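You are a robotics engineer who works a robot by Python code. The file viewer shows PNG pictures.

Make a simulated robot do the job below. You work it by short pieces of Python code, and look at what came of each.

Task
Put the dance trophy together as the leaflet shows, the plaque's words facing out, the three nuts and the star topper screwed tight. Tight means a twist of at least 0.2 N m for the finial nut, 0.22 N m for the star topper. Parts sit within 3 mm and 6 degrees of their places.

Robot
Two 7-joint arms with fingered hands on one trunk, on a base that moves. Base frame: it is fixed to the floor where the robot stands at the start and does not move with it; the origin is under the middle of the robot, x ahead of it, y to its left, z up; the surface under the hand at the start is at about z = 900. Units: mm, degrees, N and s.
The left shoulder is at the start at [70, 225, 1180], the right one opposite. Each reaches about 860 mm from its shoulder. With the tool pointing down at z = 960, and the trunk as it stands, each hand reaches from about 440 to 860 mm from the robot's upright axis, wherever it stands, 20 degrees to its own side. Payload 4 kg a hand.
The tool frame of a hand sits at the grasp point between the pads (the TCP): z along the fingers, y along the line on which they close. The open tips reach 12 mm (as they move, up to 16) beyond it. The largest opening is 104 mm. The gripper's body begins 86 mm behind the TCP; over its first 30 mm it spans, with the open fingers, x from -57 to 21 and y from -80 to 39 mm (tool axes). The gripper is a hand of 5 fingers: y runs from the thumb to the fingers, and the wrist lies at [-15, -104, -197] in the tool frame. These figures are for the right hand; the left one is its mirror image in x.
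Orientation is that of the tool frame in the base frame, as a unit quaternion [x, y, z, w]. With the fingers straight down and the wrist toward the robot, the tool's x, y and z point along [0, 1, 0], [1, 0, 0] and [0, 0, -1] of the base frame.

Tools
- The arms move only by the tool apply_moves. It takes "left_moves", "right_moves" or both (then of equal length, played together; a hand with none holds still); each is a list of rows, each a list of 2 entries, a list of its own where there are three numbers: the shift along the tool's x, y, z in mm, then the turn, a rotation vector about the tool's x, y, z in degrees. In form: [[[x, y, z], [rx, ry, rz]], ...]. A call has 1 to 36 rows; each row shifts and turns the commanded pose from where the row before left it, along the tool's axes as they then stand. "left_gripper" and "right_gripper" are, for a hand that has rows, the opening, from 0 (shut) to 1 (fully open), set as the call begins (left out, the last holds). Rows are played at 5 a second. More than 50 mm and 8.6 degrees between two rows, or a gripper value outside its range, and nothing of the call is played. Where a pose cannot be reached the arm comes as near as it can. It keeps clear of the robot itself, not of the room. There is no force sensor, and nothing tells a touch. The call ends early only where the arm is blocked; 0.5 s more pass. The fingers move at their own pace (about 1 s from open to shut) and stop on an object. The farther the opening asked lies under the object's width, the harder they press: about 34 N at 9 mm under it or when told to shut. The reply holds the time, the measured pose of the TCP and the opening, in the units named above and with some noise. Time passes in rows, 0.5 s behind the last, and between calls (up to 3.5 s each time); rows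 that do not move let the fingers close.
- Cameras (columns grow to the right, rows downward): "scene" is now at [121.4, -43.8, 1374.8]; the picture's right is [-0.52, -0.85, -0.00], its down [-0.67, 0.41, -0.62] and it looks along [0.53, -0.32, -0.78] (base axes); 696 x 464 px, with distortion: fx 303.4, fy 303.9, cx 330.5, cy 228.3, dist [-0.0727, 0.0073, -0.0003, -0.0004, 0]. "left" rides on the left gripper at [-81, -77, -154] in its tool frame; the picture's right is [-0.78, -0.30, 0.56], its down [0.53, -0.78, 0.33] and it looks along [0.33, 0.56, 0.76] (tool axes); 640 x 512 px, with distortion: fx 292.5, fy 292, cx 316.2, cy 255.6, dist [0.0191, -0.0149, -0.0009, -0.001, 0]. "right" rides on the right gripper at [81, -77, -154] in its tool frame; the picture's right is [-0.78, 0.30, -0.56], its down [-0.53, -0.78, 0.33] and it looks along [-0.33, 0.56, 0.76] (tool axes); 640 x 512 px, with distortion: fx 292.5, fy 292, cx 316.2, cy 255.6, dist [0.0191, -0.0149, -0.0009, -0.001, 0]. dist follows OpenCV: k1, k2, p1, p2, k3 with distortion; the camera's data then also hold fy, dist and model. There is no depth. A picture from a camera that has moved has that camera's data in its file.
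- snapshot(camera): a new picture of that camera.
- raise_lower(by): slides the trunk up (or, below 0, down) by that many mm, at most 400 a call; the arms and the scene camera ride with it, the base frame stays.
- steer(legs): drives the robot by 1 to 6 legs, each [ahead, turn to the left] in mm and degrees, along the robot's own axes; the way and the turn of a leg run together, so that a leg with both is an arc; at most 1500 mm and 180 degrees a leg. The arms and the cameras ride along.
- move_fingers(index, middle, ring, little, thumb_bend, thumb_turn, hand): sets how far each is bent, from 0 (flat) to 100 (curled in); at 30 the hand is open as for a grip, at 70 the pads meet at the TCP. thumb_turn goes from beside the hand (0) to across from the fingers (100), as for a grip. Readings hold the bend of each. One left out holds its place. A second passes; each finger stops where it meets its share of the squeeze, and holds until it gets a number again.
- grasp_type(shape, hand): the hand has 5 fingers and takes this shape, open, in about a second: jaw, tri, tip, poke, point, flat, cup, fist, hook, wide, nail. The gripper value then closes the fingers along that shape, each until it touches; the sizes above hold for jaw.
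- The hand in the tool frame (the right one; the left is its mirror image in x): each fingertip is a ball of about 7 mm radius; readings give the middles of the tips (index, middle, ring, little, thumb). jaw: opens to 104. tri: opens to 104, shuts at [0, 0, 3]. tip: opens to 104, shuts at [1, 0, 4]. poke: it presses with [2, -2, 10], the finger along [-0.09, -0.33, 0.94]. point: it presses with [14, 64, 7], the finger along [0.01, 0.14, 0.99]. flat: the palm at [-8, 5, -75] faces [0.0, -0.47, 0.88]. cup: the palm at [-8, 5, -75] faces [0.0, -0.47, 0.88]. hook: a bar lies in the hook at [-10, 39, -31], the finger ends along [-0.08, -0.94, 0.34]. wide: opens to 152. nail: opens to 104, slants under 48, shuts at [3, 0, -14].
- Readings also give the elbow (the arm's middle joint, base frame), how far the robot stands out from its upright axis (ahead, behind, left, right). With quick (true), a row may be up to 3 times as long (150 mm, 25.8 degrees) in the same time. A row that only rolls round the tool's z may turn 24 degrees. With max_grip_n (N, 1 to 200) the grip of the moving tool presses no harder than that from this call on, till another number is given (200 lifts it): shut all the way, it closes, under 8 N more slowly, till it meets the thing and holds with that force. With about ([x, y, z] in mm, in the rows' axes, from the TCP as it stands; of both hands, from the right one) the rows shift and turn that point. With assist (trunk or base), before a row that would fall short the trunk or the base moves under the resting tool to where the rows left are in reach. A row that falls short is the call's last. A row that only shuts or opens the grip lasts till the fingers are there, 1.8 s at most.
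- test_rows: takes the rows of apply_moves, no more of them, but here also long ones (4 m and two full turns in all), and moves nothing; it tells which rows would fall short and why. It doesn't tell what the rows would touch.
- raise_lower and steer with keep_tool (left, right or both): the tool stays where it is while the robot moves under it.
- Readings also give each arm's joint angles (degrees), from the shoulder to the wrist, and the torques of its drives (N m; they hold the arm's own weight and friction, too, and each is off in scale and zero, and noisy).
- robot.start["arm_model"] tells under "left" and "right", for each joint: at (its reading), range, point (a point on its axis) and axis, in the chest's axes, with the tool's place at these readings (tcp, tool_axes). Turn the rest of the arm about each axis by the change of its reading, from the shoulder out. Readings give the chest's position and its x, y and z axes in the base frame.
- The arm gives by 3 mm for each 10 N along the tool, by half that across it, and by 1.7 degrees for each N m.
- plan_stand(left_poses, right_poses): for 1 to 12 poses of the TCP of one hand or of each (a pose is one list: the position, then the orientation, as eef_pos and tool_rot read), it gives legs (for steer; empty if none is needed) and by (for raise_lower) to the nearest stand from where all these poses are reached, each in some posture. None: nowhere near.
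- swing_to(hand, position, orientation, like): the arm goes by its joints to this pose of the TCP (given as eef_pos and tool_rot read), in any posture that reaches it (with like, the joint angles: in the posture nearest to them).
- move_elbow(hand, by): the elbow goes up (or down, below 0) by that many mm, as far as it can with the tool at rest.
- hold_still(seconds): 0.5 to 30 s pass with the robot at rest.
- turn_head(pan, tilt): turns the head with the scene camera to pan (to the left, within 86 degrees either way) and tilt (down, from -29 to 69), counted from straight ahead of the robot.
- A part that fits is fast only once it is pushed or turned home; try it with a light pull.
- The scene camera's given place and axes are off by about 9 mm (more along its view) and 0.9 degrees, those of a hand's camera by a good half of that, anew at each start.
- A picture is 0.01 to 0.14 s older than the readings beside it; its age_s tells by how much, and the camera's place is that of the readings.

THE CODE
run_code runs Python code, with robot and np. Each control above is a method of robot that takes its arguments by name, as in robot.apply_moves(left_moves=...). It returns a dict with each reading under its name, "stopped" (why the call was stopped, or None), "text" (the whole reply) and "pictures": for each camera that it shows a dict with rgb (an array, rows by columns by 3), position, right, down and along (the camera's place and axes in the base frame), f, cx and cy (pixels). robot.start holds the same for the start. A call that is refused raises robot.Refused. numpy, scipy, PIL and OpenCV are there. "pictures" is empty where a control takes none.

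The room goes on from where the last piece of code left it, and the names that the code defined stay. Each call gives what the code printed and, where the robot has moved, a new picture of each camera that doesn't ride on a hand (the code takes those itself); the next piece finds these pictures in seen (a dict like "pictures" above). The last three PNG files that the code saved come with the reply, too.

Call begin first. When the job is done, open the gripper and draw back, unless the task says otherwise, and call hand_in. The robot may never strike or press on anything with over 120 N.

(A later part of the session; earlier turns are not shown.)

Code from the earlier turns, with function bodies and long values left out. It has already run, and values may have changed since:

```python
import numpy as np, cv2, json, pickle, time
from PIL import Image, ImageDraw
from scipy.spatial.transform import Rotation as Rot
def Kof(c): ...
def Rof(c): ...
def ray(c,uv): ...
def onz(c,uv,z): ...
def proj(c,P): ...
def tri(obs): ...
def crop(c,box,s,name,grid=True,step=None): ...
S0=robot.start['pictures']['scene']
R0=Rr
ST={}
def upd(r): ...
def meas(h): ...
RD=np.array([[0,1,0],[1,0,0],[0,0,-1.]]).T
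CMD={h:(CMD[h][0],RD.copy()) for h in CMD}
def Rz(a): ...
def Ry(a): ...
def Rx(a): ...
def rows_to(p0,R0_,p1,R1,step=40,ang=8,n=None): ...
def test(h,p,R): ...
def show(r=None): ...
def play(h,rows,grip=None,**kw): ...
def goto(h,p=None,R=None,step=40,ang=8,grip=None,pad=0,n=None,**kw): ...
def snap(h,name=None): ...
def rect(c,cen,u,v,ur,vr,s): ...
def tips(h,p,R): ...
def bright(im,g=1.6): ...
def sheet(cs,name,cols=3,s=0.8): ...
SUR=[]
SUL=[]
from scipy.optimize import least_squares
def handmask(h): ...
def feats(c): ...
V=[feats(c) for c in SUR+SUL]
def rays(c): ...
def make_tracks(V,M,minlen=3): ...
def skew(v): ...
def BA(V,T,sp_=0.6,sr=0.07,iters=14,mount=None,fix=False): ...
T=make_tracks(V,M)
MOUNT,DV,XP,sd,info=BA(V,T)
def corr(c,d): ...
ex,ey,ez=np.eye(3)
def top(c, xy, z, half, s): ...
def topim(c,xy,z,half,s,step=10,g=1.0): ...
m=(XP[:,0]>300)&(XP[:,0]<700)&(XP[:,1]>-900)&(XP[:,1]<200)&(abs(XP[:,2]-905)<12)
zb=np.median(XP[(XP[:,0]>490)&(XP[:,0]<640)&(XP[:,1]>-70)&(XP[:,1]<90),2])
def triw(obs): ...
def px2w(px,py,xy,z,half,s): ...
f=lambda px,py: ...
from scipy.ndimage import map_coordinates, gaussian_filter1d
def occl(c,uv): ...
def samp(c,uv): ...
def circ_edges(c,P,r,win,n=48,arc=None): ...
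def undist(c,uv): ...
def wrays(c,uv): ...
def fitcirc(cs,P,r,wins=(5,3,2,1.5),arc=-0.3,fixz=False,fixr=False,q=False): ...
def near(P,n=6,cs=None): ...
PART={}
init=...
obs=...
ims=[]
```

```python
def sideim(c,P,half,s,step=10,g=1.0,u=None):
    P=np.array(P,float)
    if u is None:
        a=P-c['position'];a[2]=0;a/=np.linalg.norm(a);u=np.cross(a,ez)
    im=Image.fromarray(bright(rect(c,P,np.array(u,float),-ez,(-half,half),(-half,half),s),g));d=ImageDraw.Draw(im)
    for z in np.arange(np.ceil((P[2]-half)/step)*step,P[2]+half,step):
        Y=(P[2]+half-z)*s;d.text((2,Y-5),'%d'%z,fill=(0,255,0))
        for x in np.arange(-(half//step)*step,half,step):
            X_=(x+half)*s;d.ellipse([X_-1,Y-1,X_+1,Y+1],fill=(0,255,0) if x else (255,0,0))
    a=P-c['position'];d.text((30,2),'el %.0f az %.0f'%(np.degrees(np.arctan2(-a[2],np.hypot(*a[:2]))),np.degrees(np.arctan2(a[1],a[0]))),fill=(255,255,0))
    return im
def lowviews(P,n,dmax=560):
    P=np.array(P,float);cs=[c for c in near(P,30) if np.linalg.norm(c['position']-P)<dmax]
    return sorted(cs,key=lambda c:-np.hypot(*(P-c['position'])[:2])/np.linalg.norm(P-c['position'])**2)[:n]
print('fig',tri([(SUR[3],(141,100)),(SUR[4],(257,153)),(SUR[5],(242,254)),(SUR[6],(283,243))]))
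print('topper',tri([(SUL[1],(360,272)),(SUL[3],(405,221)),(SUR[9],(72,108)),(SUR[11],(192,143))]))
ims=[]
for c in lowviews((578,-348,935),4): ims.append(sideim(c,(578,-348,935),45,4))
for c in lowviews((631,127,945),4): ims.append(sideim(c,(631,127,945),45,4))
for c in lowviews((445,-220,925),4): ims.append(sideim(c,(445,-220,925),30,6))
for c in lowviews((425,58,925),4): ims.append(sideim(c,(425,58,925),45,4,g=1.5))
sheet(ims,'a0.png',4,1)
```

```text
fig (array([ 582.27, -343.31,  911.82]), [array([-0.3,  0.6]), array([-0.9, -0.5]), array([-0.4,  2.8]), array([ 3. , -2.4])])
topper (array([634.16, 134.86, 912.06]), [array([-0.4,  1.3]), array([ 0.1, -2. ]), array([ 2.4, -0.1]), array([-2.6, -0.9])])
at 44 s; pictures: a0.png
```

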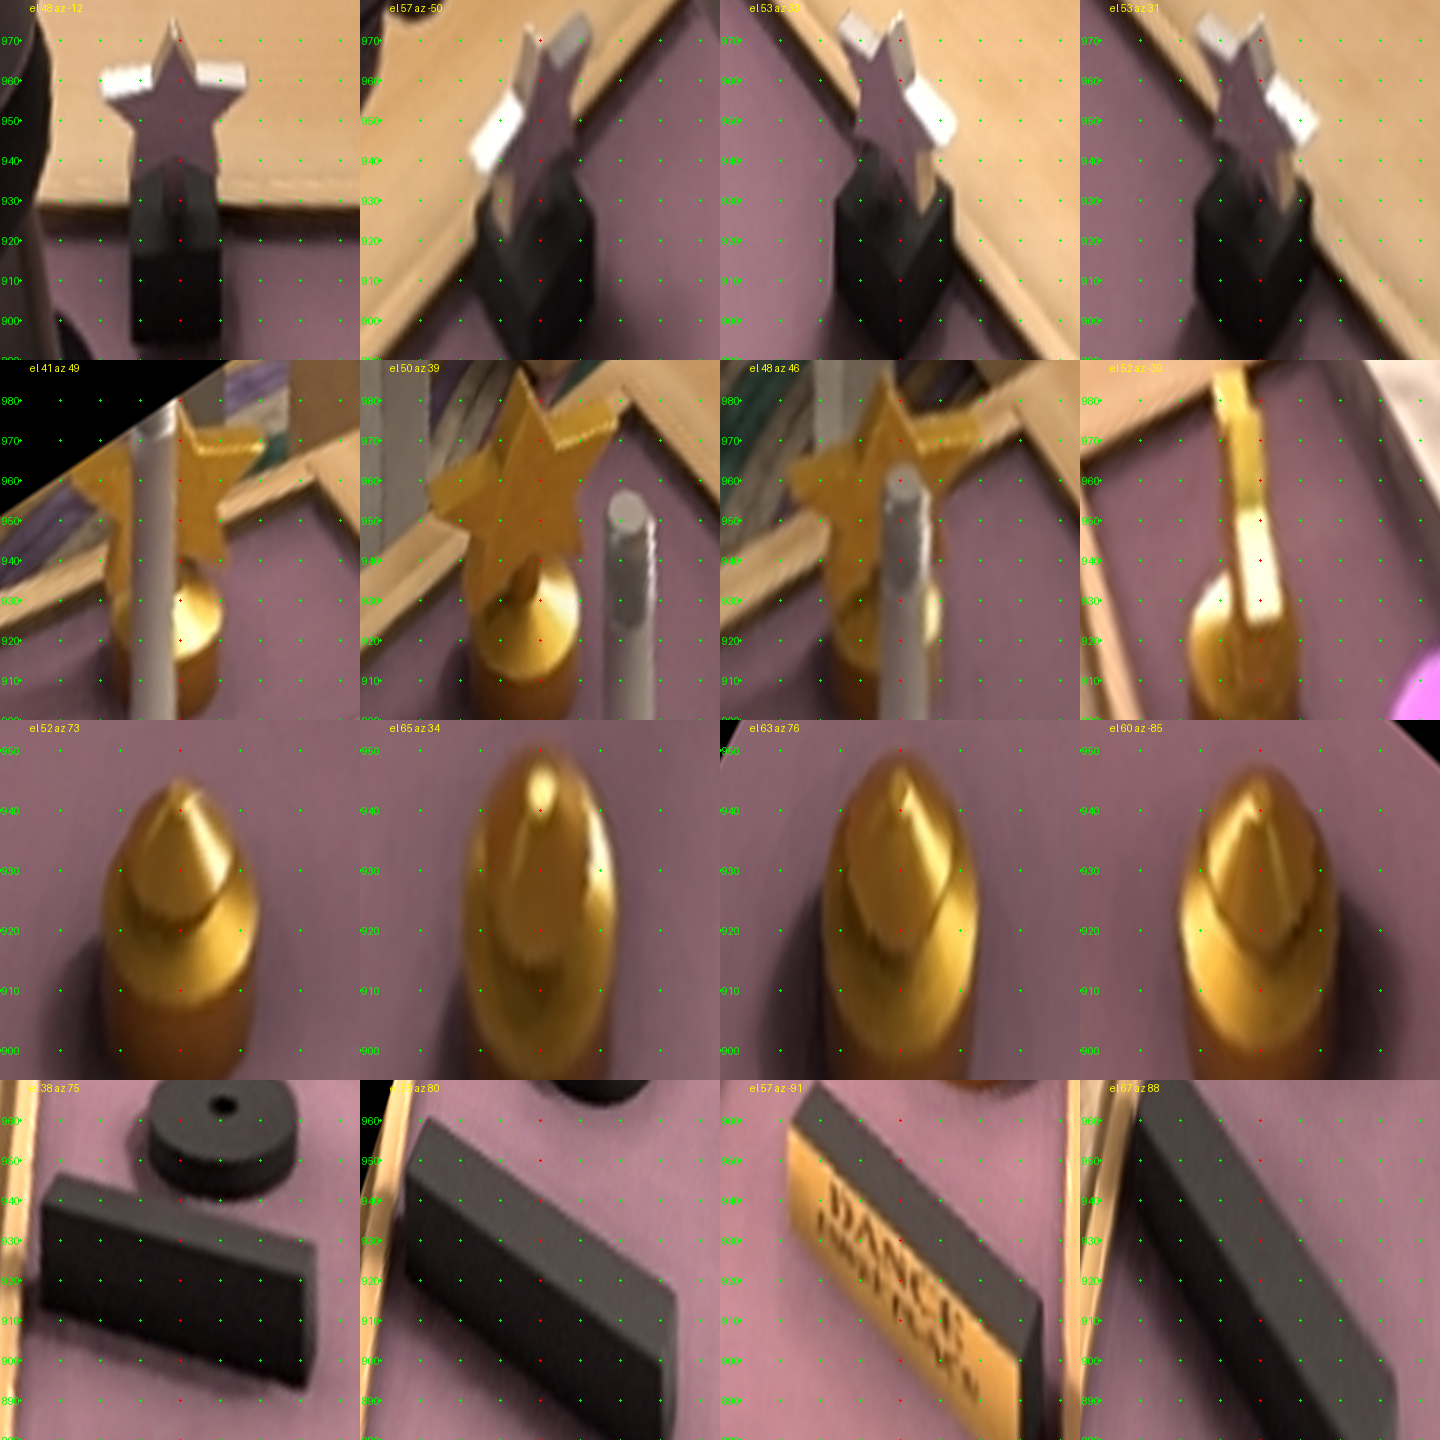

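```python
def edgefit(cs,model,x0,wins=(4,2.5,1.5,1.5),free=None,prior=None,thr=0.25,q=False,mask=True):
    # model(x,c)-> pts(N,3), tangents(N,3); wins in px
    x=np.array(x0,float);free=np.arange(len(x)) if free is None else np.array(free)
    for w in wins:
        E=[]
        for c in cs:
            P,Tn=model(x,c)[:2];vis=model(x,c)[2] if len(model(x,c))>2 else np.ones(len(P),bool)
            uv=proj(c,P);t=proj(c,P+0.1*Tn)-uv;t/=np.linalg.norm(t,axis=1,keepdims=True)+1e-12;n=np.c_[-t[:,1],t[:,0]]
            s=np.arange(-w-1,w+1.01,0.1);I=samp(c,uv[:,None,:]+n[:,None,:]*s[None,:,None])
            G=np.linalg.norm(gaussian_filter1d(I,4,axis=1,order=1,mode='nearest'),axis=2)[:,10:-10];s=s[10:-10]
            k=G.argmax(1);ii=np.arange(len(P));ok=vis&(k>0)&(k<len(s)-1)&(G[ii,k]>thr)
            ok&=~occl(c if mask else {'rgb':c['rgb']},uv)
            if ok.sum()>2:E.append((c,ok,(uv+n*s[k][:,None])[ok],n[ok]))
        def res(y):
            z=x.copy();z[free]=y
            r=[((proj(c,model(z,c)[0][ok])-e)*n).sum(1) for c,ok,e,n in E]
            if prior is not None:r.append((z-np.array(x0))[free]/np.array(prior)[free]*0.3)
            return np.concatenate(r)
        s_=least_squares(res,x[free],loss='cauchy',f_scale=max(0.3,w/5),x_scale=1.0);x[free]=s_.x
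    if not q:print('  views',len(E),'n',len(s_.fun),'med px',np.median(abs(s_.fun)).round(2),end=' ')
    edgefit.E=E;edgefit.s=s_
    return x
def rectm(x,c=None,n=14):
    R=Rz(x[3]);P=[];Tn=[];t=np.linspace(-.42,.42,n)
    for sg in(-1,1):
        P+=[[sg*x[4]/2,a*x[5],0] for a in t];Tn+=[[0,1,0]]*n
        P+=[[a*x[4],sg*x[5]/2,0] for a in t];Tn+=[[1,0,0]]*n
    return np.array(P)@R.T+x[:3],np.array(Tn)@R.T
def overlay(c,Ps,cenP,half=50,s=5,g=1.0,cols=((0,255,0),(255,0,0),(0,255,255),(255,255,0))):
    u=proj(c,cenP)[0].round().astype(int);box=(u[0]-half,u[1]-half,u[0]+half,u[1]+half)
    im=crop(bright(c['rgb'],g),box,s,None,grid=False);d=ImageDraw.Draw(im)
    for P,col in zip(Ps,cols*5):
        for a in (proj(c,P)-box[:2]+.5)*s: d.ellipse([a[0]-1,a[1]-1,a[0]+1,a[1]+1],fill=col)
    return im
BASE=edgefit(near(np.array([578,0,934]),10),rectm,[578,0,934.2,-12,170,170]);print('base',BASE)
SLOT=edgefit(near(np.array([512,14,934]),10),rectm,[512,14,934.2,-12,12.5,72],wins=(2,1.5,1.5));print('slot',SLOT)
POCK=edgefit(near(np.array([578,0,934]),10),rectm,[578,0,934.2,-12,23,23],wins=(2,1.5,1.5));print('pocket',POCK)
cs=near(np.array([425,58,936]),8)
ims=[topim(c,(425,58),936,45,4,g=1.5) for c in cs[:4]]
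cs2=near(np.array([581,-344,928]),8)
ims+=[topim(c,(581,-344),928,25,7.2,g=2.5) for c in cs2[:4]]
cs3=near(np.array([330,-750,922]),4);print(len(cs3))
ims+=[topim(c,(330,-750),922,90,2,20,g=1.5) for c in (SUR[0],SUR[1],SUR[2],SUR[3])]
sheet(ims,'a0.png',4,1)
```

```text
views 10 n 504 med px 0.1 base [578.11   0.15 933.82 -12.2  170.   169.86]
  views 10 n 560 med px 0.1 slot [511.72  14.56 933.75 -12.17  13.32  71.74]
  views 10 n 553 med px 0.1 pocket [578.25   0.15 933.44 -12.34  23.58  23.95]
3
at 44 s; pictures: a0.png
```

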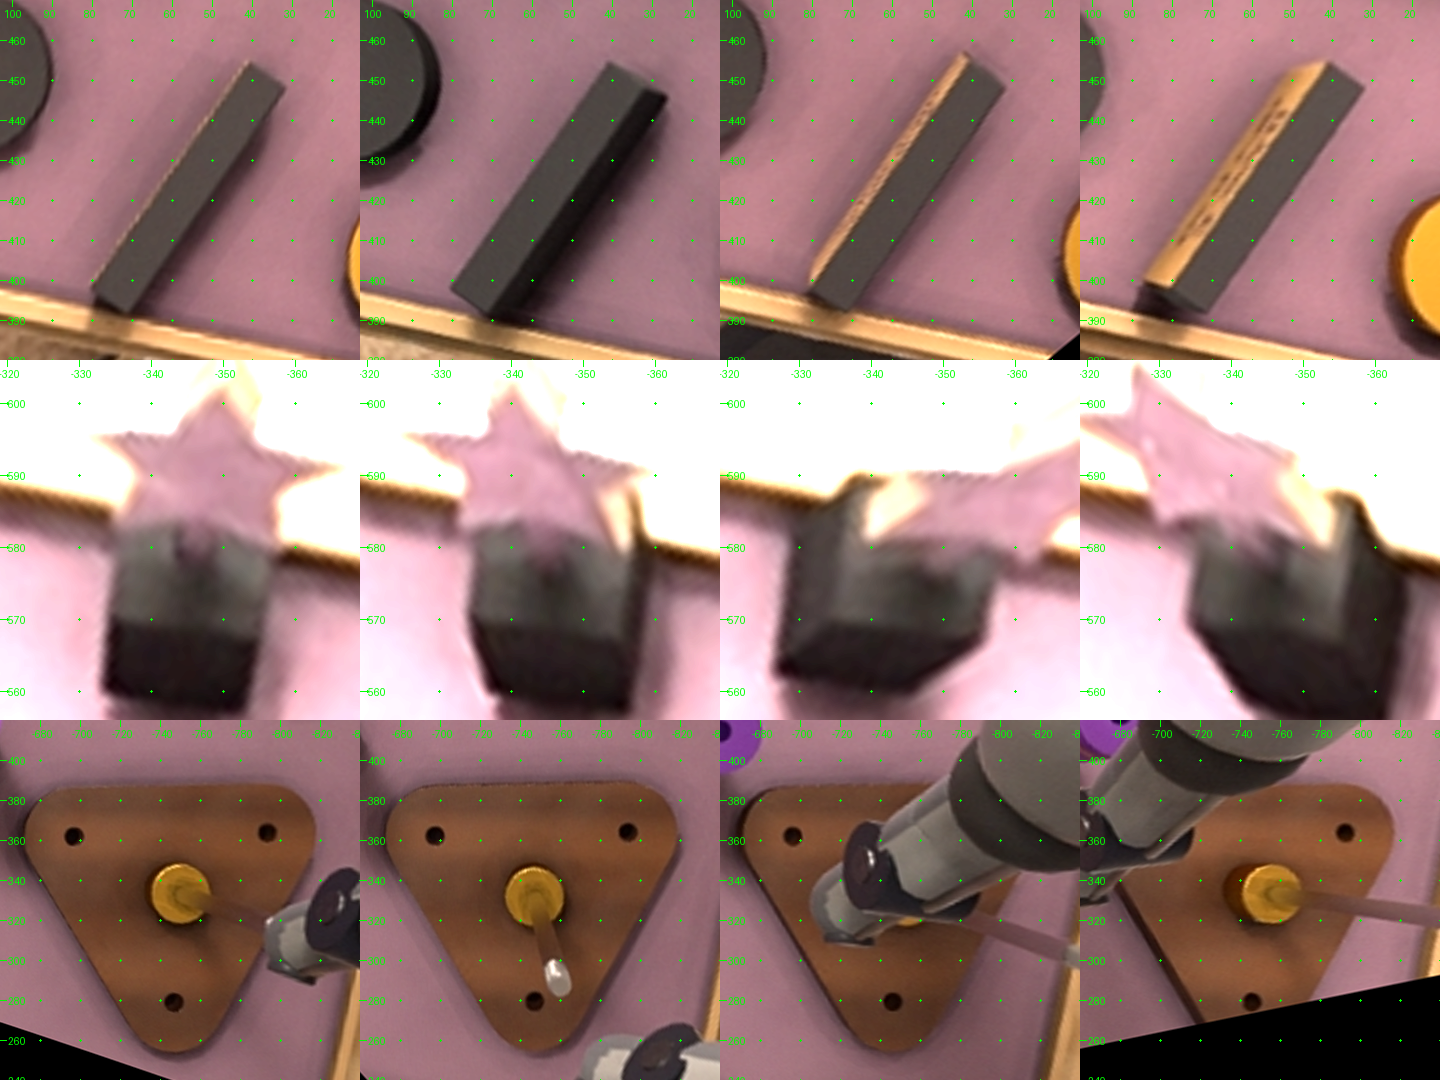

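```python
PLQ=edgefit(near(np.array([425,58,936]),10),rectm,[423.2,55,936,-36,70,11],wins=(2,1.5,1.2));print('plq',PLQ)
def boxm(x,c):
    # x: cx,cy,ztop,yaw,L,W,H ; visible edges only
    R=Rz(x[3]);h=np.array([x[4]/2,x[5]/2,x[6]/2]);C=np.array([x[0],x[1],x[2]-x[6]/2]);cam=R.T@(c['position']-C)
    P=[];Tn=[];vis=[];t=np.linspace(-.8,.8,8)
    for ax in range(3):
        a,b=[k for k in range(3) if k!=ax]
        for sa in(-1,1):
            for sb in(-1,1):
                v=(sa*cam[a]>h[a]) or (sb*cam[b]>h[b])
                for tt in t:
                    p=np.zeros(3);p[ax]=tt*h[ax];p[a]=sa*h[a];p[b]=sb*h[b];P.append(p);Tn.append(np.eye(3)[ax]);vis.append(v)
    return np.array(P)@R.T+C,np.array(Tn)@R.T,np.array(vis)
cs=near(np.array([581,-344,928]),8)
FIG=edgefit(cs,boxm,[580,-346.5,928,-6,22,22,20],wins=(1.5,1.2,1.2),free=[0,1,2,3,4,5],thr=0.15);print('fig',FIG)
ims=[overlay(c,[boxm(FIG,c)[0][boxm(FIG,c)[2]]],FIG[:3],30,6,2) for c in cs[:4]]
cs=near(np.array([425,58,936]),10)
PLQ2=edgefit(cs,boxm,np.r_[PLQ,28],wins=(2,1.5,1.2),thr=0.15);print('plq',PLQ2)
DH=[]
for P in [(362,-697,922),(364,-793.5,922),(279.5,-747,922)]:
    p,r=fitcirc([SUR[0],SUR[1],SUR[2],SUR[3]],P,4.5,wins=(2,1.5,1.5),arc=None);print(p,r);DH.append(p)
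DH=np.array(DH);print(DH.mean(0),[np.linalg.norm(DH[i]-DH[i-1]) for i in range(3)])
RODS=np.array([PART[k] for k in('rodL','rodR','rodB')]);print(RODS.mean(0),[np.linalg.norm(RODS[i]-RODS[i-1]) for i in range(3)])
print(fitcirc([SUR[0],SUR[1],SUR[3]],(335.2,-745.7,934),14,wins=(4,2,1.5)))
print(tri([(SUR[1],(238,402)),(R0,(395,434))]))
for nm,P in dict(nut1=(517,-230,924),nut2=(444,-220,924),nut3=(424,-474,924),topper=(632,132,926)).items():
    cs=near(np.array(P),8);p,r=fitcirc(cs,P,13,wins=(3,2,1.5),arc=-0.1);print(nm,p,r);PART[nm]=p
    ims.append(overlay(cs[1],[p+r*np.c_[np.cos(np.arange(24)*np.pi/12),np.sin(np.arange(24)*np.pi/12),np.zeros(24)]],p,30,6))
ims+=[sideim(c,(335.2,-745.7,985),90,2) for c in (SUR[2],SUR[3],corr(R0,MOUNT[1]))]
sheet(ims,'a0.png',4,1)
```

```text
views 10 n 493 med px 0.19 plq [423.19  56.14 936.16 -35.02  69.7   11.36]
  views 6 n 350 med px 0.2 fig [ 578.37 -346.04  929.27   -7.94   21.11   21.78   20.  ]
  views 10 n 594 med px 0.2 plq [423.15  56.15 936.23 -35.13  69.44  11.4   28.  ]
  n views 3 med 0.1 [ 361.81 -697.2   919.69] 4.733592366052944
  n views 3 med 0.11 [ 363.65 -794.44  919.82] 4.586012378590172
  n views 4 med 0.1 [ 278.62 -747.25  920.14] 4.703768837950788
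[ 334.69 -746.3   919.89] [np.float64(97.09349010392617), np.float64(97.25531808474112), np.float64(97.25070368057524)]
[ 578.32    0.08 1067.28] [np.float64(97.17061042713787), np.float64(97.05179447355982), np.float64(97.02834491087842)]
  n views 3 med 0.1 (array([ 334.65, -746.25,  934.  ]), np.float64(14.06291464695646))
(array([ 333.81, -747.48, 1046.18]), [array([4.1, 1.9]), array([-1.3, -3. ])])
  n views 8 med 0.28 nut1 [ 517.86 -229.92  924.39] 12.754096192848078
  n views 8 med 0.2 nut2 [ 444.92 -219.62  924.48] 12.791322469830058
  n views 4 med 0.19 nut3 [ 422.73 -474.59  925.15] 12.646959271343661
  n views 8 med 0.39 topper [630.44 132.24 924.33] 13.891142249560362
at 44 s; pictures: a0.png
```

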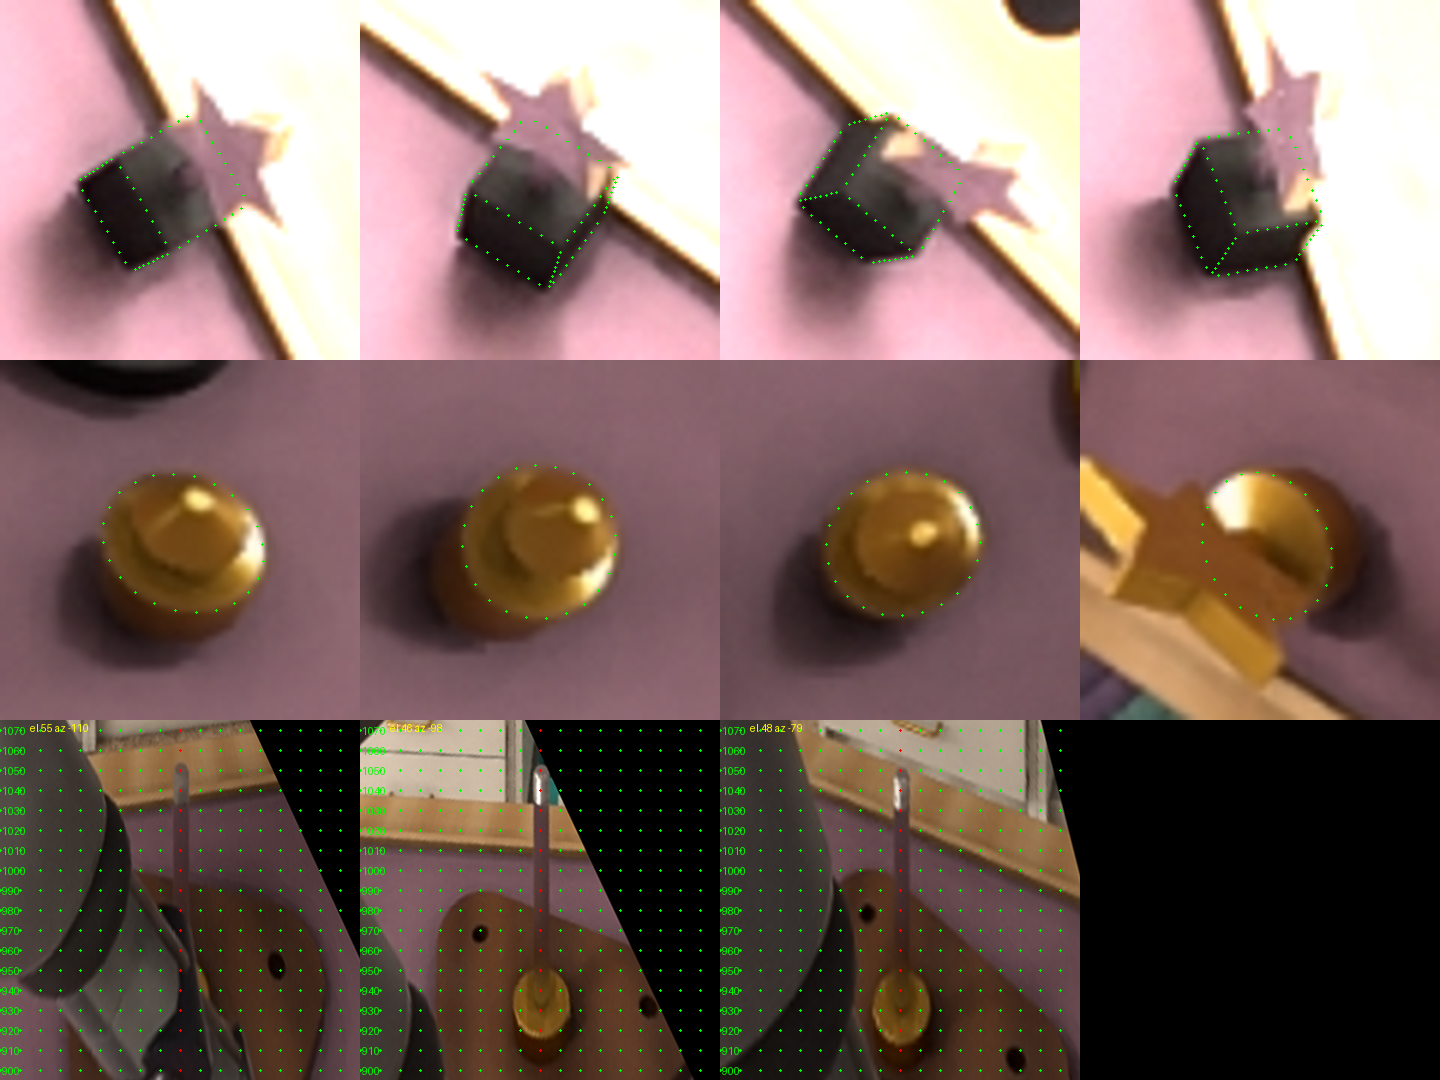

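```python
Z=[[0,0,0],[0,0,0]]
def grip(h,g,n=2,**kw):
    r=play(h,[Z]*n,g,**kw);return r
def shape(h,s): return upd(robot.grasp_type(shape=s,hand=h))
def fing(h): print(ST[h+'_shape'],'w',ST[h+'_gripper_width'],ST[h+'_bend'],ST[h+'_fingertips'])
goto('right',[470,-250,1130],Rz(10)@RD)
FT={}
for s in('tri','tip','jaw'):
    shape('right',s);fing('right')
    for g in(0.6,0.45,0.3,0.2,0.1,0.0):
        grip('right',g,3);print(g,end=' ');fing('right');FT[s,g]=np.array(ST['right_fingertips'])
        if g in(0.45,0.1): FT[s,g,'c']=snap('right')
print(ST['time_s'])
sheet([FT[s,g,'c'] for g in (0.45,0.1) for s in('tri','tip','jaw')],'a0.png')
```

```text
tri w 102.1 [31.0, 30.0, 94.0, 93.0, 30.0, 97.0] [[7.5, 58.0, 3.1], [-8.9, 59.0, 3.4], [-24.5, -7.4, -53.2], [-36.2, -8.7, -57.0], [0.4, -59.6, 1.5]]
0.6 tri w 61.7 [46.0, 46.0, 95.0, 96.0, 47.0, 100.0] [[8.9, 37.6, 3.7], [-9.0, 38.1, 3.7], [-24.9, -6.7, -54.7], [-36.0, -8.2, -61.7], [-0.1, -38.7, 2.8]]
0.45 tri w 46.3 [52.0, 52.0, 95.0, 96.0, 52.0, 100.0] [[9.0, 30.2, 3.6], [-9.0, 30.2, 4.0], [-24.9, -6.7, -54.7], [-37.3, -8.8, -61.2], [0.9, -30.7, 3.4]]
0.3 tri w 29.7 [58.0, 58.0, 95.0, 96.0, 59.0, 100.0] [[8.7, 22.9, 4.4], [-9.1, 23.0, 3.0], [-24.5, -7.9, -56.0], [-35.6, -8.0, -61.9], [0.1, -23.1, 3.6]]
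0.2 tri w 20.8 [62.0, 62.0, 95.0, 96.0, 62.0, 100.0] [[9.2, 16.8, 4.0], [-8.8, 18.0, 4.2], [-25.4, -6.7, -55.7], [-35.6, -8.0, -61.9], [0.1, -18.2, 2.6]]
0.1 tri w 10.3 [66.0, 66.0, 95.0, 96.0, 66.0, 100.0] [[8.5, 11.7, 4.0], [-8.7, 12.5, 3.9], [-24.9, -6.7, -55.8], [-35.6, -8.0, -61.9], [-0.5, -13.2, 3.3]]
0.0 tri w 0.0 [71.0, 72.0, 99.0, 99.0, 74.0, 100.0] [[9.1, 3.0, 2.5], [-9.0, -0.3, 2.3], [-24.4, -6.4, -60.7], [-36.0, -6.7, -65.6], [1.2, 1.9, 0.0]]
tip w 93.7 [32.0, 92.0, 96.0, 97.0, 32.0, 98.0] [[2.7, 57.5, 3.0], [-9.1, -6.1, -44.8], [-24.3, -7.6, -57.1], [-35.6, -7.5, -64.0], [-1.7, -56.3, 2.9]]
0.6 tip w 63.3 [46.0, 93.0, 95.0, 96.0, 46.0, 100.0] [[-0.2, 37.9, 3.8], [-8.7, -3.4, -47.1], [-25.0, -7.7, -55.7], [-37.0, -8.6, -62.0], [-0.7, -39.4, 3.3]]
0.45 tip w 46.2 [52.0, 93.0, 95.0, 96.0, 52.0, 100.0] [[0.2, 30.0, 3.9], [-8.7, -3.4, -47.1], [-25.2, -6.5, -55.4], [-36.1, -8.0, -62.2], [-0.1, -31.2, 2.8]]
0.3 tip w 27.7 [58.0, 93.0, 95.0, 96.0, 59.0, 100.0] [[-0.9, 21.8, 4.0], [-8.7, -3.4, -47.1], [-25.2, -6.5, -55.4], [-37.0, -8.3, -62.4], [-0.1, -22.8, 2.8]]
0.2 tip w 17.8 [61.0, 93.0, 95.0, 96.0, 63.0, 100.0] [[0.0, 16.9, 3.8], [-8.7, -3.4, -47.1], [-25.2, -6.5, -55.4], [-36.5, -8.5, -61.3], [0.1, -18.1, 3.7]]
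0.1 tip w 11.5 [66.0, 93.0, 95.0, 96.0, 66.0, 100.0] [[1.4, 12.0, 4.2], [-8.7, -3.4, -47.1], [-25.2, -6.5, -55.4], [-36.1, -7.9, -61.7], [0.0, -12.5, 3.4]]
0.0 tip w 0.0 [78.0, 96.0, 99.0, 100.0, 78.0, 100.0] [[5.3, -16.7, -5.7], [-9.2, -0.6, -53.3], [-24.9, -7.3, -60.7], [-35.1, -6.9, -67.0], [-5.5, 9.5, -3.9]]
jaw w 96.9 [33.0, 33.0, 37.0, 45.0, 33.0, 98.0] [[3.9, 52.9, 4.3], [-10.4, 55.2, 5.3], [-28.2, 50.4, 1.6], [-43.5, 43.1, -12.2], [0.1, -55.5, 3.5]]
0.6 jaw w 62.6 [46.0, 46.0, 46.0, 46.0, 46.0, 99.0] [[5.9, 38.0, 4.3], [-11.3, 39.1, 3.0], [-27.2, 39.4, 0.4], [-43.2, 40.8, -12.0], [0.3, -39.0, 2.9]]
0.45 jaw w 46.9 [52.0, 52.0, 52.0, 52.0, 52.0, 100.0] [[6.1, 30.1, 4.2], [-10.5, 29.8, 3.2], [-26.8, 31.4, 0.2], [-43.4, 33.5, -11.4], [0.3, -31.5, 2.6]]
0.3 jaw w 32.3 [59.0, 58.0, 58.0, 58.0, 57.0, 100.0] [[6.3, 22.8, 3.4], [-10.5, 21.8, 3.8], [-26.3, 23.7, 0.1], [-43.4, 25.7, -12.5], [0.1, -22.0, 3.1]]
0.2 jaw w 18.1 [62.0, 62.0, 62.0, 62.0, 63.0, 100.0] [[6.3, 17.1, 4.4], [-11.1, 17.8, 3.7], [-26.6, 18.1, 0.6], [-41.8, 20.9, -12.2], [-0.4, -18.6, 3.0]]
0.1 jaw w 11.2 [67.0, 66.0, 66.0, 66.0, 66.0, 100.0] [[6.4, 11.8, 4.3], [-11.5, 11.8, 4.3], [-26.8, 12.3, 0.0], [-42.2, 15.0, -12.1], [-0.5, -12.5, 2.5]]
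0.0 jaw w 0.0 [70.0, 71.0, 71.0, 71.0, 74.0, 100.0] [[6.9, 6.4, 3.6], [-8.8, 2.5, 3.2], [-27.4, 2.3, 0.3], [-43.0, 6.5, -11.5], [0.7, 2.6, -0.1]]
73.3
at 73 s; pictures: scene, a0.png
```

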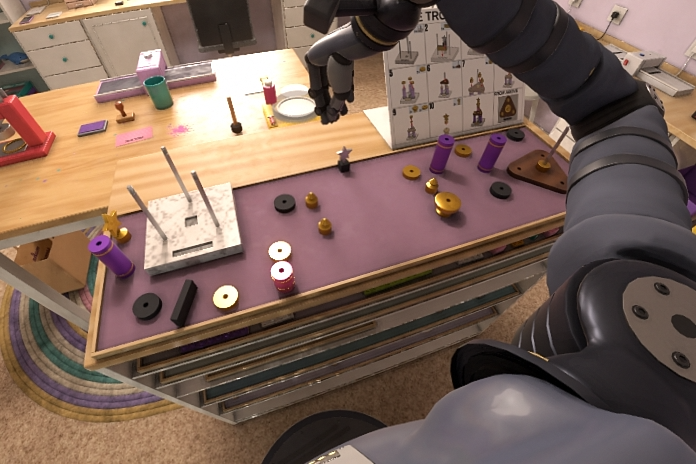

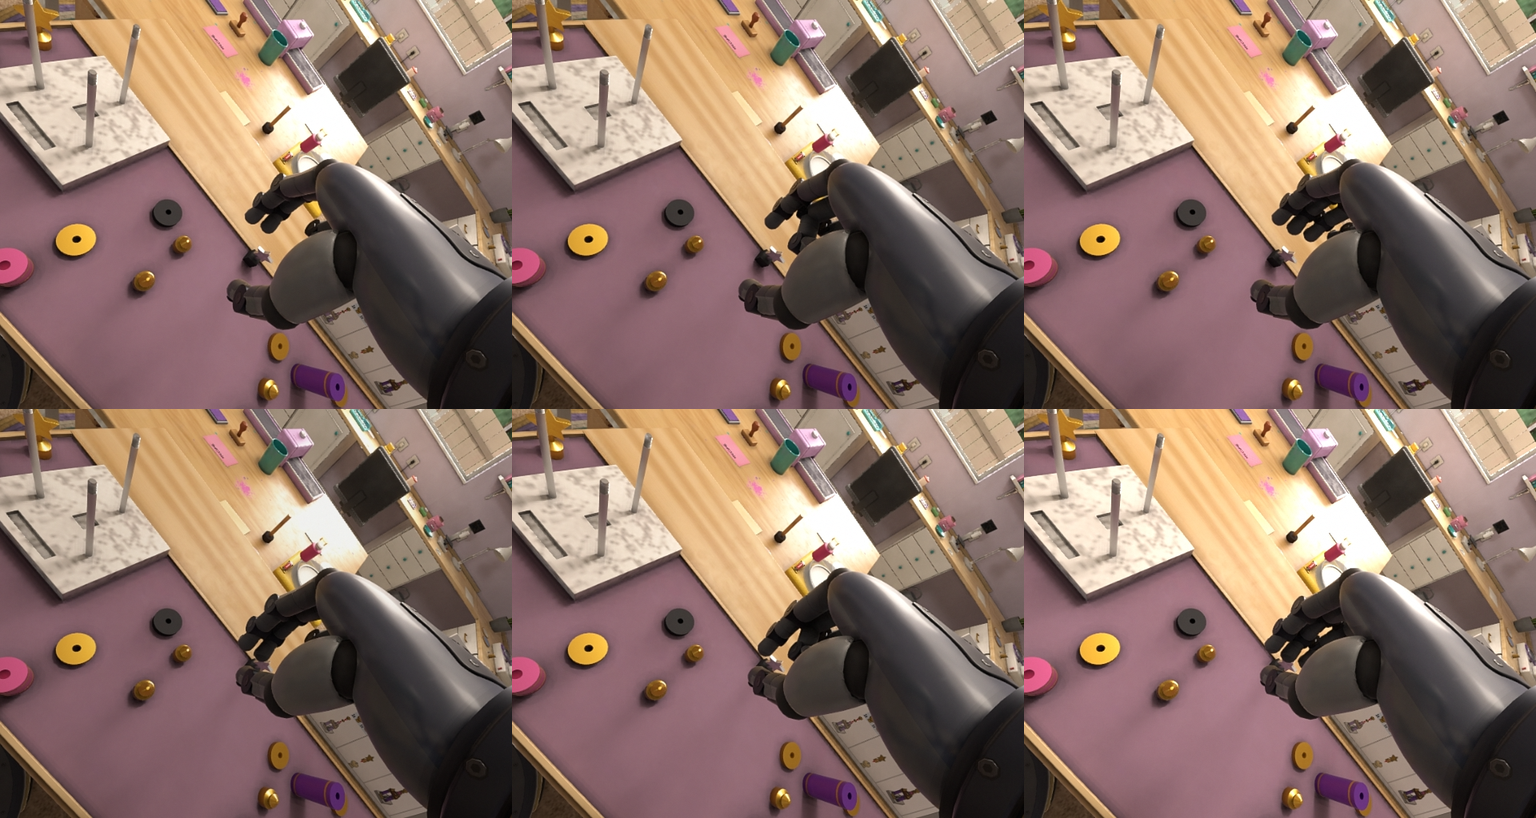

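```python
# map for localisation
vi,pi,e=info
def build_map(V,T):
    X=[];D=[];I=[]
    for t in T:
        obs=[(V[i],V[i]['kp'][k]) for i,k in t]
        ds=np.array([Rof(V[i])@np.r_[V[i]['un'][k],1] for i,k in t]);ds/=np.linalg.norm(ds,axis=1,keepdims=True)
        if (ds@ds.T).min()>np.cos(np.radians(8)):continue
        A=np.zeros((3,3));b=np.zeros(3)
        for d,(c,_) in zip(ds,obs):
            Mx=(np.eye(3)-np.outer(d,d));A+=Mx;b+=Mx@c['position']
        P=np.linalg.solve(A,b)
        if max(np.linalg.norm(proj(c,P)[0]-uv) for c,uv in obs)>0.8:continue
        for i,k in t: D.append(V[i]['des'][k]);I.append(len(X))
        X.append(P)
    return np.array(X),np.array(D),np.array(I)
MAP=build_map(V,T);print(MAP[0].shape)
def localize(c,sp_=0.7,sr=0.07,gate=8,q=False,base=None):
    feats(c);X,D,I=MAP
    h=c['cam'];m0=base if base is not None else (MOUNT[int(h=='right')] if h!='scene' else np.zeros(6))
    corr(c,m0)
    Q=(X-c['position'])@Rof(c);fr=Q[:,2]>50;un=Q[:,:2]/np.maximum(Q[:,2:],1)
    S=c['des']@D.T
    dist=np.linalg.norm(c['un'][:,None,:]-un[None,I,:],axis=2)*292
    S[(dist>gate)|~fr[I][None,:]]=0
    j=S.argmax(1);ok=S[np.arange(len(j)),j]>0.9
    P=X[I[j[ok]]];u=c['un'][ok];C,R=c['raw']
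    sg=np.r_[[sp_]*3,[np.radians(sr)]*3]
    def res(d,pri=True):
        t=m0+d*sg;Q=(P-(C+R@t[:3]))@(R@Rot.from_rotvec(t[3:]).as_matrix());return ((Q[:,:2]/Q[:,2:]-u)*292).ravel()
    d=np.zeros(6)
    for sc in(3,1,0.5,0.35,0.35):
        w=1/np.sqrt(1+np.repeat(np.linalg.norm(res(d).reshape(-1,2),axis=1)/sc,2)**2)
        s=least_squares(lambda d:np.r_[res(d)*w/0.35,d],d);d=s.x
    e=np.linalg.norm(res(d).reshape(-1,2),axis=1);sd=np.sqrt(np.diag(np.linalg.inv(s.jac.T@s.jac)))*sg
    corr(c,m0+d*sg);c['d']=d*sg
    if not q:print('loc',h,'inl',(e<0.7).sum(),'/',len(e),'d',d*sg*np.r_[1,1,1,[57.3]*3],'sd',sd[:3])
    return c
_hm=handmask
def handmask(h): return np.full((464,696),255,'u1') if h=='scene' else _hm(h)
S0['cam']='scene';localize(S0,9,0.9,gate=16)
SCM=S0['d'].copy()
shape('right','tri');grip('right',0.15,3)
upd(robot.turn_head(pan=-25,tilt=25))
HV=[]
for yaw in(65,20,-20):
    r=goto('right',[450,-200,1200],Rz(yaw)@RD,pad=2);print(ST['right_joint angles'])
    c=snap('scene');localize(c,2,0.2,base=SCM);c['tool']=meas('right');HV.append(c)
    if r['stopped']:break
def toolview(c,u,s=3.2,o=(0,0,0),ur=(-130,90),vr=(-200,30),g=1.3):
    p,R=c['tool'];im=Image.fromarray(bright(rect(c,p+R@np.array(o,float),R@u,R[:,2],ur,vr,s),g));d=ImageDraw.Draw(im)
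    for a in range(ur[0]//20*20+20,ur[1],20):
        d.text(((a-ur[0])*s-6,2),str(a),fill=(0,255,0))
        for z in range(vr[0]//20*20+20,vr[1],20):
            X_,Y=(a-ur[0])*s,(z-vr[0])*s;d.ellipse([X_-1.5,Y-1.5,X_+1.5,Y+1.5],fill=(0,255,0));d.text((2,Y-5),str(z),fill=(0,255,0))
    return im
sheet([toolview(HV[0],ey),toolview(HV[-1],ex,ur=(-110,110))],'a0.png',2,1)
sheet(HV,'a1.png',3,0.7)
```

```text
(941, 3)
loc scene inl 87 / 132 d [-0.87 -3.04  3.17 -0.18 -0.54 -0.51] sd [0.26 0.25 0.24]
[88.9, 54.5, -47.2, 106.3, 108.7, -93.1, -6.5]
loc scene inl 78 / 101 d [-0.49 -1.47  1.12 -0.05 -0.01  0.  ] sd [0.37 0.41 0.33]
[99.3, 55.6, -55.8, 118.4, 89.3, -97.2, 42.8]
loc scene inl 83 / 100 d [ 0.02 -2.27  0.84 -0.1  -0.03  0.  ] sd [0.36 0.4  0.26]
[115.8, 48.6, -75.4, 120.1, 83.9, -110.5, 85.6]
loc scene inl 68 / 88 d [-0.28 -1.73  0.62 -0.06 -0.03 -0.01] sd [0.39 0.5  0.3 ]
at 83 s; pictures: scene, a0.png, a1.png
```

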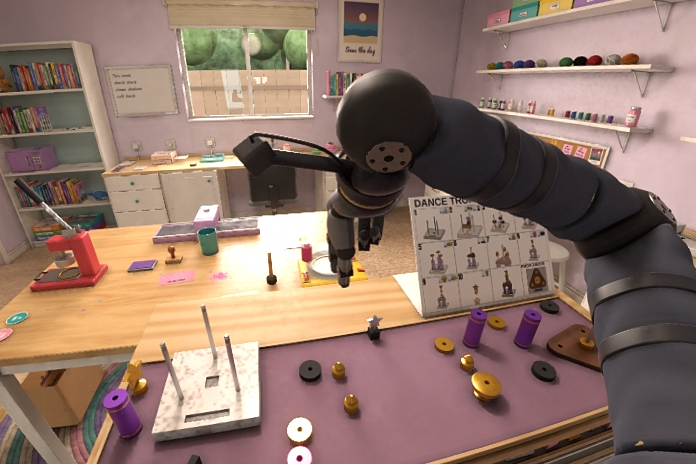

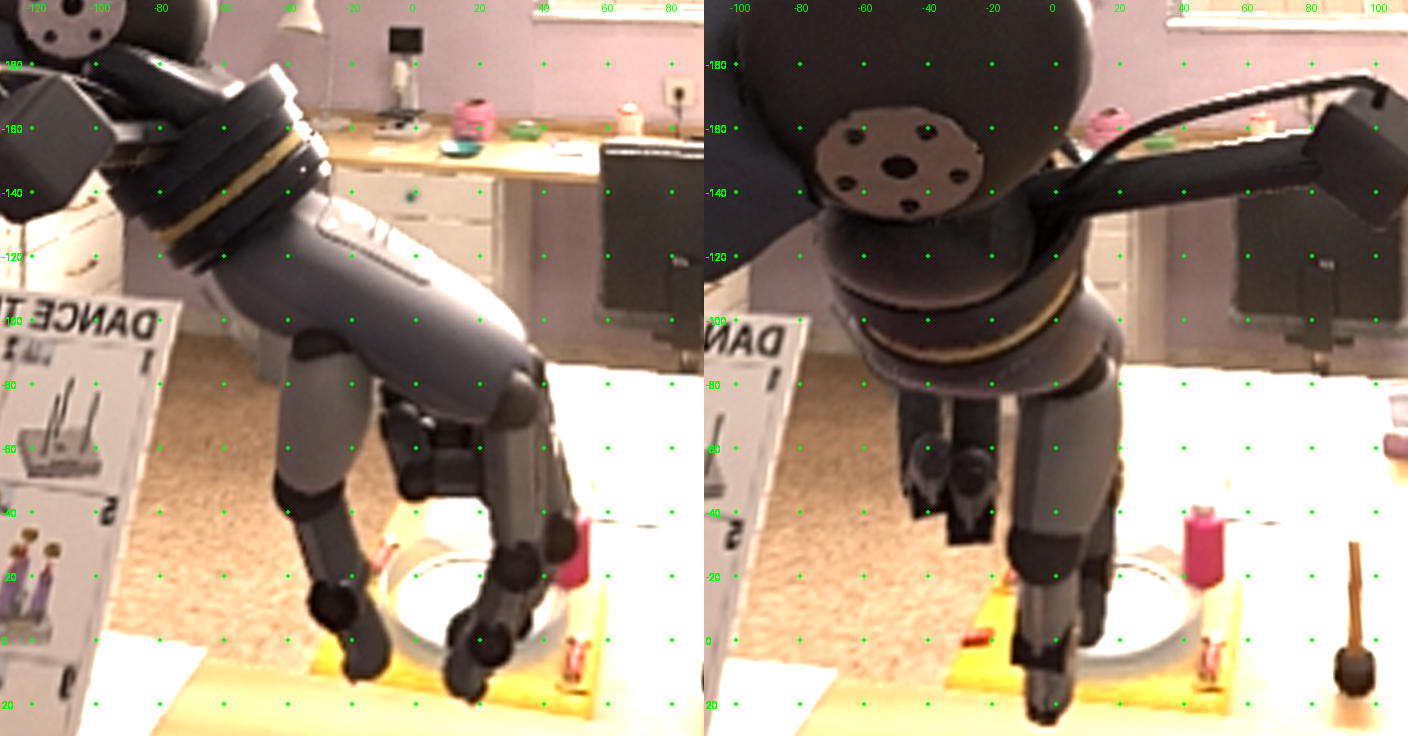

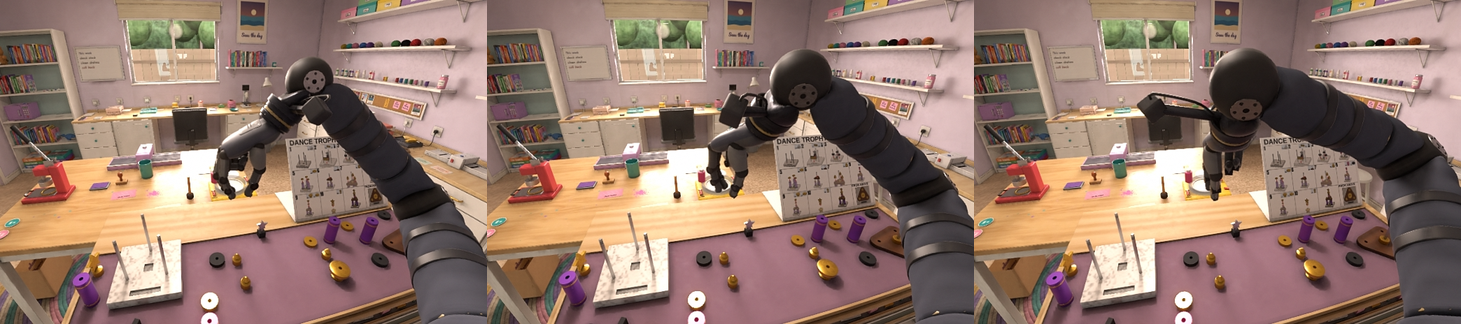

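```python
def seg(a,b,r0,r1,n=8): return [np.r_[np.array(a)+(np.array(b,float)-a)*t,r0+(r1-r0)*t] for t in np.linspace(0,1,n)]
def handsph(h,sh,w):
    t=(w-15)/2;y=w/2+7.2;S={}
    S['thumb']=seg((4,-27,-88),(2,-31-.3*t,-58),15,15)+seg((2,-31-.3*t,-58),(0,-32-.45*t,-42),14,11,3)+seg((0,-32-.45*t,-42),(0,-25-.8*t,-12),9,9)+seg((0,-25-.8*t,-12),(0,-y,3),9,7,5)
    xi={'tri':9,'tip':0,'jaw':6}[sh]
    S['index']=seg((13,30,-78),((13+xi)/2,32+.65*t,-28),9,9)+seg(((13+xi)/2,32+.65*t,-28),(xi+1,23+.9*t,-5),9,9,5)+seg((xi+1,23+.9*t,-5),(xi,y,4),9,7,4)
    def curled(k,p,tp): return seg(k,p,9,9)+seg(p,(tp[0],2,p[2]-3),9,8,5)+seg((tp[0],2,p[2]-3),tp,8,7,4)
    if sh=='tip': S['mid']=curled((-9,31,-80),(-9,29,-30),(-9,-3,-47))
    else: S['mid']=seg((-9,31,-80),(-9,39+.6*t,-28),9,9)+seg((-9,39+.6*t,-28),(-9,26+.88*t,-5),9,9,5)+seg((-9,26+.88*t,-5),(-9,y,4),9,7,4)
    S['ring']=curled((-28,28,-81),(-27,26,-36),(-25,-7,-55));S['little']=curled((-47,22,-85),(-42,20,-47),(-36,-8,-62))
    S['palm']=sum([seg((x,20,-88),(x*.8-3,-42,-118),17,19,8) for x in(-41,-29,-17,-5,7)],[])
    S['wrist']=seg((-15,-60,-146),(-15,-72,-160),40,40,2)+[np.array([-15,-104,-197,48.])]
    S['cam']=seg((10,-72,-158),(81,-77,-158),9,9)+[np.array([86,-84,-165,24.])]
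    S={k:np.array(v,float) for k,v in S.items()}
    if h=='left':
        for v in S.values(): v[:,0]*=-1
    return S
OBS={}
def ocyl(n,xy,r,z0,z1): OBS[n]=('c',np.array(xy[:2],float),r,z0,z1)
def obox(n,xy,yaw,L_,W,z0,z1): OBS[n]=('b',np.array(xy[:2],float),yaw,L_,W,z0,z1)
def odist(o,P):
    if o[0]=='c':
        q=np.c_[np.linalg.norm(P[:,:2]-o[1],axis=1)-o[2],np.abs(P[:,2]-(o[3]+o[4])/2)-(o[4]-o[3])/2]
    else:
        l=(P[:,:2]-o[1])@Rz(o[2])[:2,:2];q=np.c_[np.abs(l)-[o[3]/2,o[4]/2],np.abs(P[:,2]-(o[5]+o[6])/2)-(o[6]-o[5])/2]
    return np.linalg.norm(np.maximum(q,0),axis=1)+np.minimum(q.max(1),0)
def clear(h,sh,w,p,R,skip=(),up=0,n=4):
    out=[]
    for on,o in OBS.items():
        if on in skip: continue
        best=(1e9,)
        for k,S in handsph(h,sh,w).items():
            for dz in np.arange(0,up+1,10):
                d=(odist(o,S[:,:3]@R.T+p+ez*dz)-S[:,3]).min()
                if d<best[0]:best=(round(d,1),on,k,dz)
        out.append(best)
    return [(float(a),b,c,int(d)) for a,b,c,d in sorted(out)[:n]]
ZM=908.2;ZB=934.0;BY=-12.2;BC=np.array([578.2,0.13,ZB]);RB=Rz(BY)
def bl(x,y,z=0): return BC+RB@np.array([x,y,z],float)
ROD={'L':bl(-28,48.5,133.3),'R':bl(-28,-48.5,133.3),'B':bl(56,0,133.3)};print(ROD)
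obox('mat',(450,-350),-12.5,400,1200,800,ZM);obox('base',BC,BY,170,170,ZM,ZB)
for k,P in ROD.items(): ocyl('rod'+k,P,4,ZB,P[2])
for k,P in PART.items():
    if k.startswith('rod'):continue
    r={'bl':22,'g1':20,'g2':20,'g3':20,'g4':20,'pu':17,'pi':17,'cu':25,'nu':13,'to':25}[k[:2]]
    ocyl(k,P,r,ZM,{'nu':943,'to':986}.get(k[:2],P[2]))
obox('plq',PLQ2,PLQ2[3],70,12,ZM,936.2);obox('fig',FIG,FIG[3],22,22,ZM,929.3);obox('figstar',FIG,FIG[3],7,36,929,972)
ocyl('deck',(334.7,-746.3),80,ZM,920);ocyl('deckrod',(334.7,-746.3),4,920,1048)
def TR(yaw,pitch=0,roll=0,h='right'):
    # pitch>0: wrist leans back (toward -y); roll>0: hand leans to the little-finger side
    return Rz(yaw)@Ry(-pitch)@Rx(roll if h=='right' else -roll)@RD
print(TR(0,10,20)[:,2],TR(0,10,20,'left')[:,2])
for pitch in(0,5,8):
    for sh_ in(0,8,12):
        print(pitch,sh_,clear('left','tri',22,bl(-68,-sh_,19),TR(BY,pitch,0,'left'),skip=('base','mat'),up=100,n=2))
for pitch in(0,3):
    for roll in(0,-4,-7):
        print('fig',pitch,roll,clear('right','tri',15,bl(0,0,45),TR(BY,pitch,roll),skip=('base','mat'),up=100,n=3))
Rp=TR(PLQ2[3]-90,4,0,'left');pp=np.r_[PLQ2[:2],932.5]+Rp[:,0]*-10
print(clear('left','tri',36,pp,Rp,skip=('plq',),up=100))
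test('left',pp+[0,0,150],Rp);test('left',pp,Rp)
```

```text
{'L': array([ 561.08,   53.45, 1067.3 ]), 'R': array([ 540.58,  -41.36, 1067.3 ]), 'B': array([ 632.94,  -11.7 , 1067.3 ])}
[ 0.16  0.34 -0.93] [ 0.16 -0.34 -0.93]
0 0 [(0.4, 'rodL', 'palm', 20), (23.9, 'rodR', 'index', 30)]
0 8 [(4.3, 'rodL', 'palm', 0), (16.3, 'rodR', 'index', 30)]
0 12 [(6.9, 'rodL', 'palm', 0), (12.5, 'rodR', 'index', 0)]
5 0 [(7.7, 'rodL', 'palm', 0), (25.4, 'rodR', 'index', 0)]
5 8 [(10.8, 'rodL', 'palm', 20), (17.6, 'rodR', 'index', 0)]
5 12 [(12.9, 'rodL', 'palm', 0), (13.8, 'rodR', 'index', 0)]
8 0 [(12.3, 'rodL', 'palm', 20), (25.8, 'rodR', 'index', 80)]
8 8 [(15.0, 'rodL', 'palm', 20), (18.1, 'rodR', 'index', 0)]
8 12 [(14.4, 'rodR', 'index', 80), (16.9, 'rodL', 'palm', 20)]
fig 0 0 [(2.7, 'rodR', 'palm', 0), (6.2, 'rodB', 'mid', 0), (25.5, 'rodL', 'thumb', 0)]
fig 0 -4 [(5.4, 'rodB', 'mid', 60), (8.1, 'rodR', 'palm', 0), (19.4, 'rodL', 'thumb', 0)]
fig 0 -7 [(4.9, 'rodB', 'mid', 60), (12.6, 'rodR', 'palm', 0), (14.8, 'rodL', 'thumb', 0)]
fig 3 0 [(-0.1, 'rodR', 'palm', 0), (7.6, 'rodB', 'mid', 50), (25.4, 'rodL', 'palm', 0)]
fig 3 -4 [(5.6, 'rodR', 'palm', 0), (6.8, 'rodB', 'mid', 0), (18.6, 'rodL', 'palm', 0)]
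fig 3 -7 [(6.4, 'rodB', 'mid', 50), (10.4, 'rodR', 'palm', 0), (13.5, 'rodL', 'palm', 0)]
[(12.1, 'blk1', 'thumb', 0), (12.5, 'mat', 'thumb', 0), (16.3, 'g1', 'mid', 0), (63.5, 'base', 'little', 0)]
every row is in reach
left fingertips at the last pose, as now bent (base frame): [[377.0, 19.0, 1084.0], [391.0, 8.0, 1083.0], [404.0, -2.0, 1087.0], [419.0, -7.0, 1106.0], [449.0, 111.0, 1077.0]]
every row is in reach
left fingertips at the last pose, as now bent (base frame): [[377.0, 19.0, 934.0], [391.0, 8.0, 933.0], [404.0, -2.0, 937.0], [419.0, -7.0, 956.0], [449.0, 111.0, 927.0]]
at 83 s; pictures: scene
```

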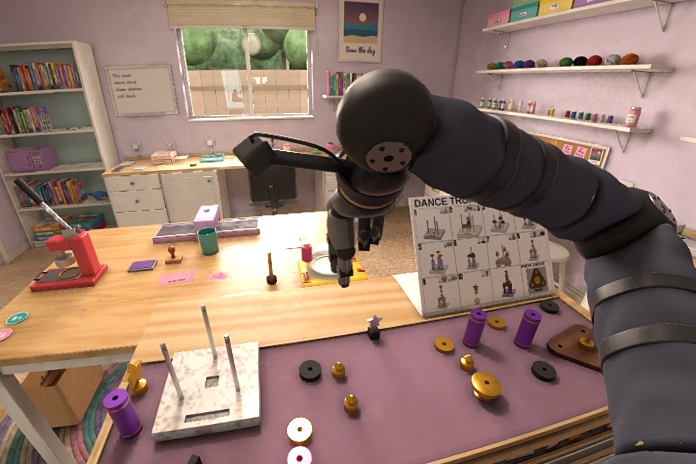

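```python
NOMP={'right':np.array([81.2,-77.3,-154.3]),'left':np.array([-81.2,-77.3,-154.3])}
def orth(M): u,s,vt=np.linalg.svd(np.array(M,float));return u@vt
NOMR={'right':orth([[-0.7763,-0.5348,-0.3338],[0.296,-0.7766,0.556],[-0.5566,0.3329,0.7612]]),'left':orth([[-0.7763,0.5348,0.3338],[-0.296,-0.7766,0.556],[0.5566,0.3329,0.7612]])}
def mnt(h):
    m=MOUNT[int(h=='right')];return NOMP[h]+NOMR[h]@m[:3],NOMR[h]@Rot.from_rotvec(m[3:]).as_matrix()
def tcp_of(c):
    p,R=mnt(c['cam']);Rt=Rof(c)@R.T;return c['position']-Rt@p,Rt
def rv(R): return np.degrees(Rot.from_matrix(R).as_rotvec())
def look(h,name=None,q=True):
    c=snap(h,name)
    if h=='scene': localize(c,2,0.2,base=SCM,q=q)
    else: localize(c,q=q);c['tool']=tcp_of(c)
    return c
def err(h,c):
    p,R=c['tool'];return p-CMD[h][0],rv(R@CMD[h][1].T)
upd(robot.turn_head(pan=-5,tilt=48))
goto('right',[520,-260,1100],TR(45,-10))
shape('left','tri')
goto('left',[470,200,1150],TR(-70,0,0,'left'),grip=0.33)
goto('left',pp+[0,0,170],Rp)
r=goto('left',pp+[0,0,60],Rp,pad=2);print(ST['left_joint angles'],ST['left_elbow'])
for i in range(3):
    c=look('left',q=False);print(err('left',c),meas('left')[0]-CMD['left'][0])
    upd(robot.hold_still(seconds=0.5))
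p0=CMD['left'][0].copy()
for d in([0.5,0,0],[1,0,0],[1,1,0],[0,1,0],[0,0,0],[0,0,-1],[0,0,0]):
    goto('left',p0+d,pad=1);c=look('left');print(d,c['tool'][0]-p0,err('left',c)[1])
Image.fromarray(c['rgb']).save('l.png');c=look('right','r.png',q=False)
```

```text
[74.8, 37.4, -70.1, 102.7, 116.5, -82.8, -60.8] [337.7, 410.6, 1115.4]
loc left inl 31 / 40 d [ 0.51 -0.4   0.78  0.05 -0.08 -0.07] sd [0.22 0.27 0.28]
(array([-0.67,  0.49,  0.09]), array([0.01, 0.26, 0.33])) [-0.87  1.3   0.1 ]
loc left inl 36 / 44 d [ 0.47 -0.23  0.74  0.06 -0.08 -0.06] sd [0.18 0.24 0.25]
(array([-0.47,  0.53, -0.01]), array([0.  , 0.25, 0.33])) [-0.87  1.2   0.  ]
loc left inl 36 / 46 d [ 0.4  -0.33  0.89  0.03 -0.08 -0.09] sd [0.19 0.24 0.24]
(array([-0.5 ,  0.31, -0.08]), array([0.02, 0.26, 0.35])) [-0.87  1.2   0.  ]
[0.5, 0, 0] [ 0.17  0.25 -0.03] [0.01 0.23 0.31]
[1, 0, 0] [-0.14  0.28  0.63] [0.03 0.22 0.29]
[1, 1, 0] [1.15 0.98 0.39] [-0.02  0.21  0.29]
[0, 1, 0] [0.3  1.15 0.38] [-0.    0.21  0.34]
[0, 0, 0] [0.14 0.14 0.42] [-0.02  0.25  0.36]
[0, 0, -1] [0.34 0.03 0.23] [-0.03  0.25  0.35]
[0, 0, 0] [0.48 0.23 0.46] [-0.01  0.25  0.28]
loc right inl 167 / 191 d [ 0.5   0.82  0.14  0.01 -0.02  0.04] sd [0.14 0.22 0.21]
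at 99 s; pictures: scene, l.png, r.png
```

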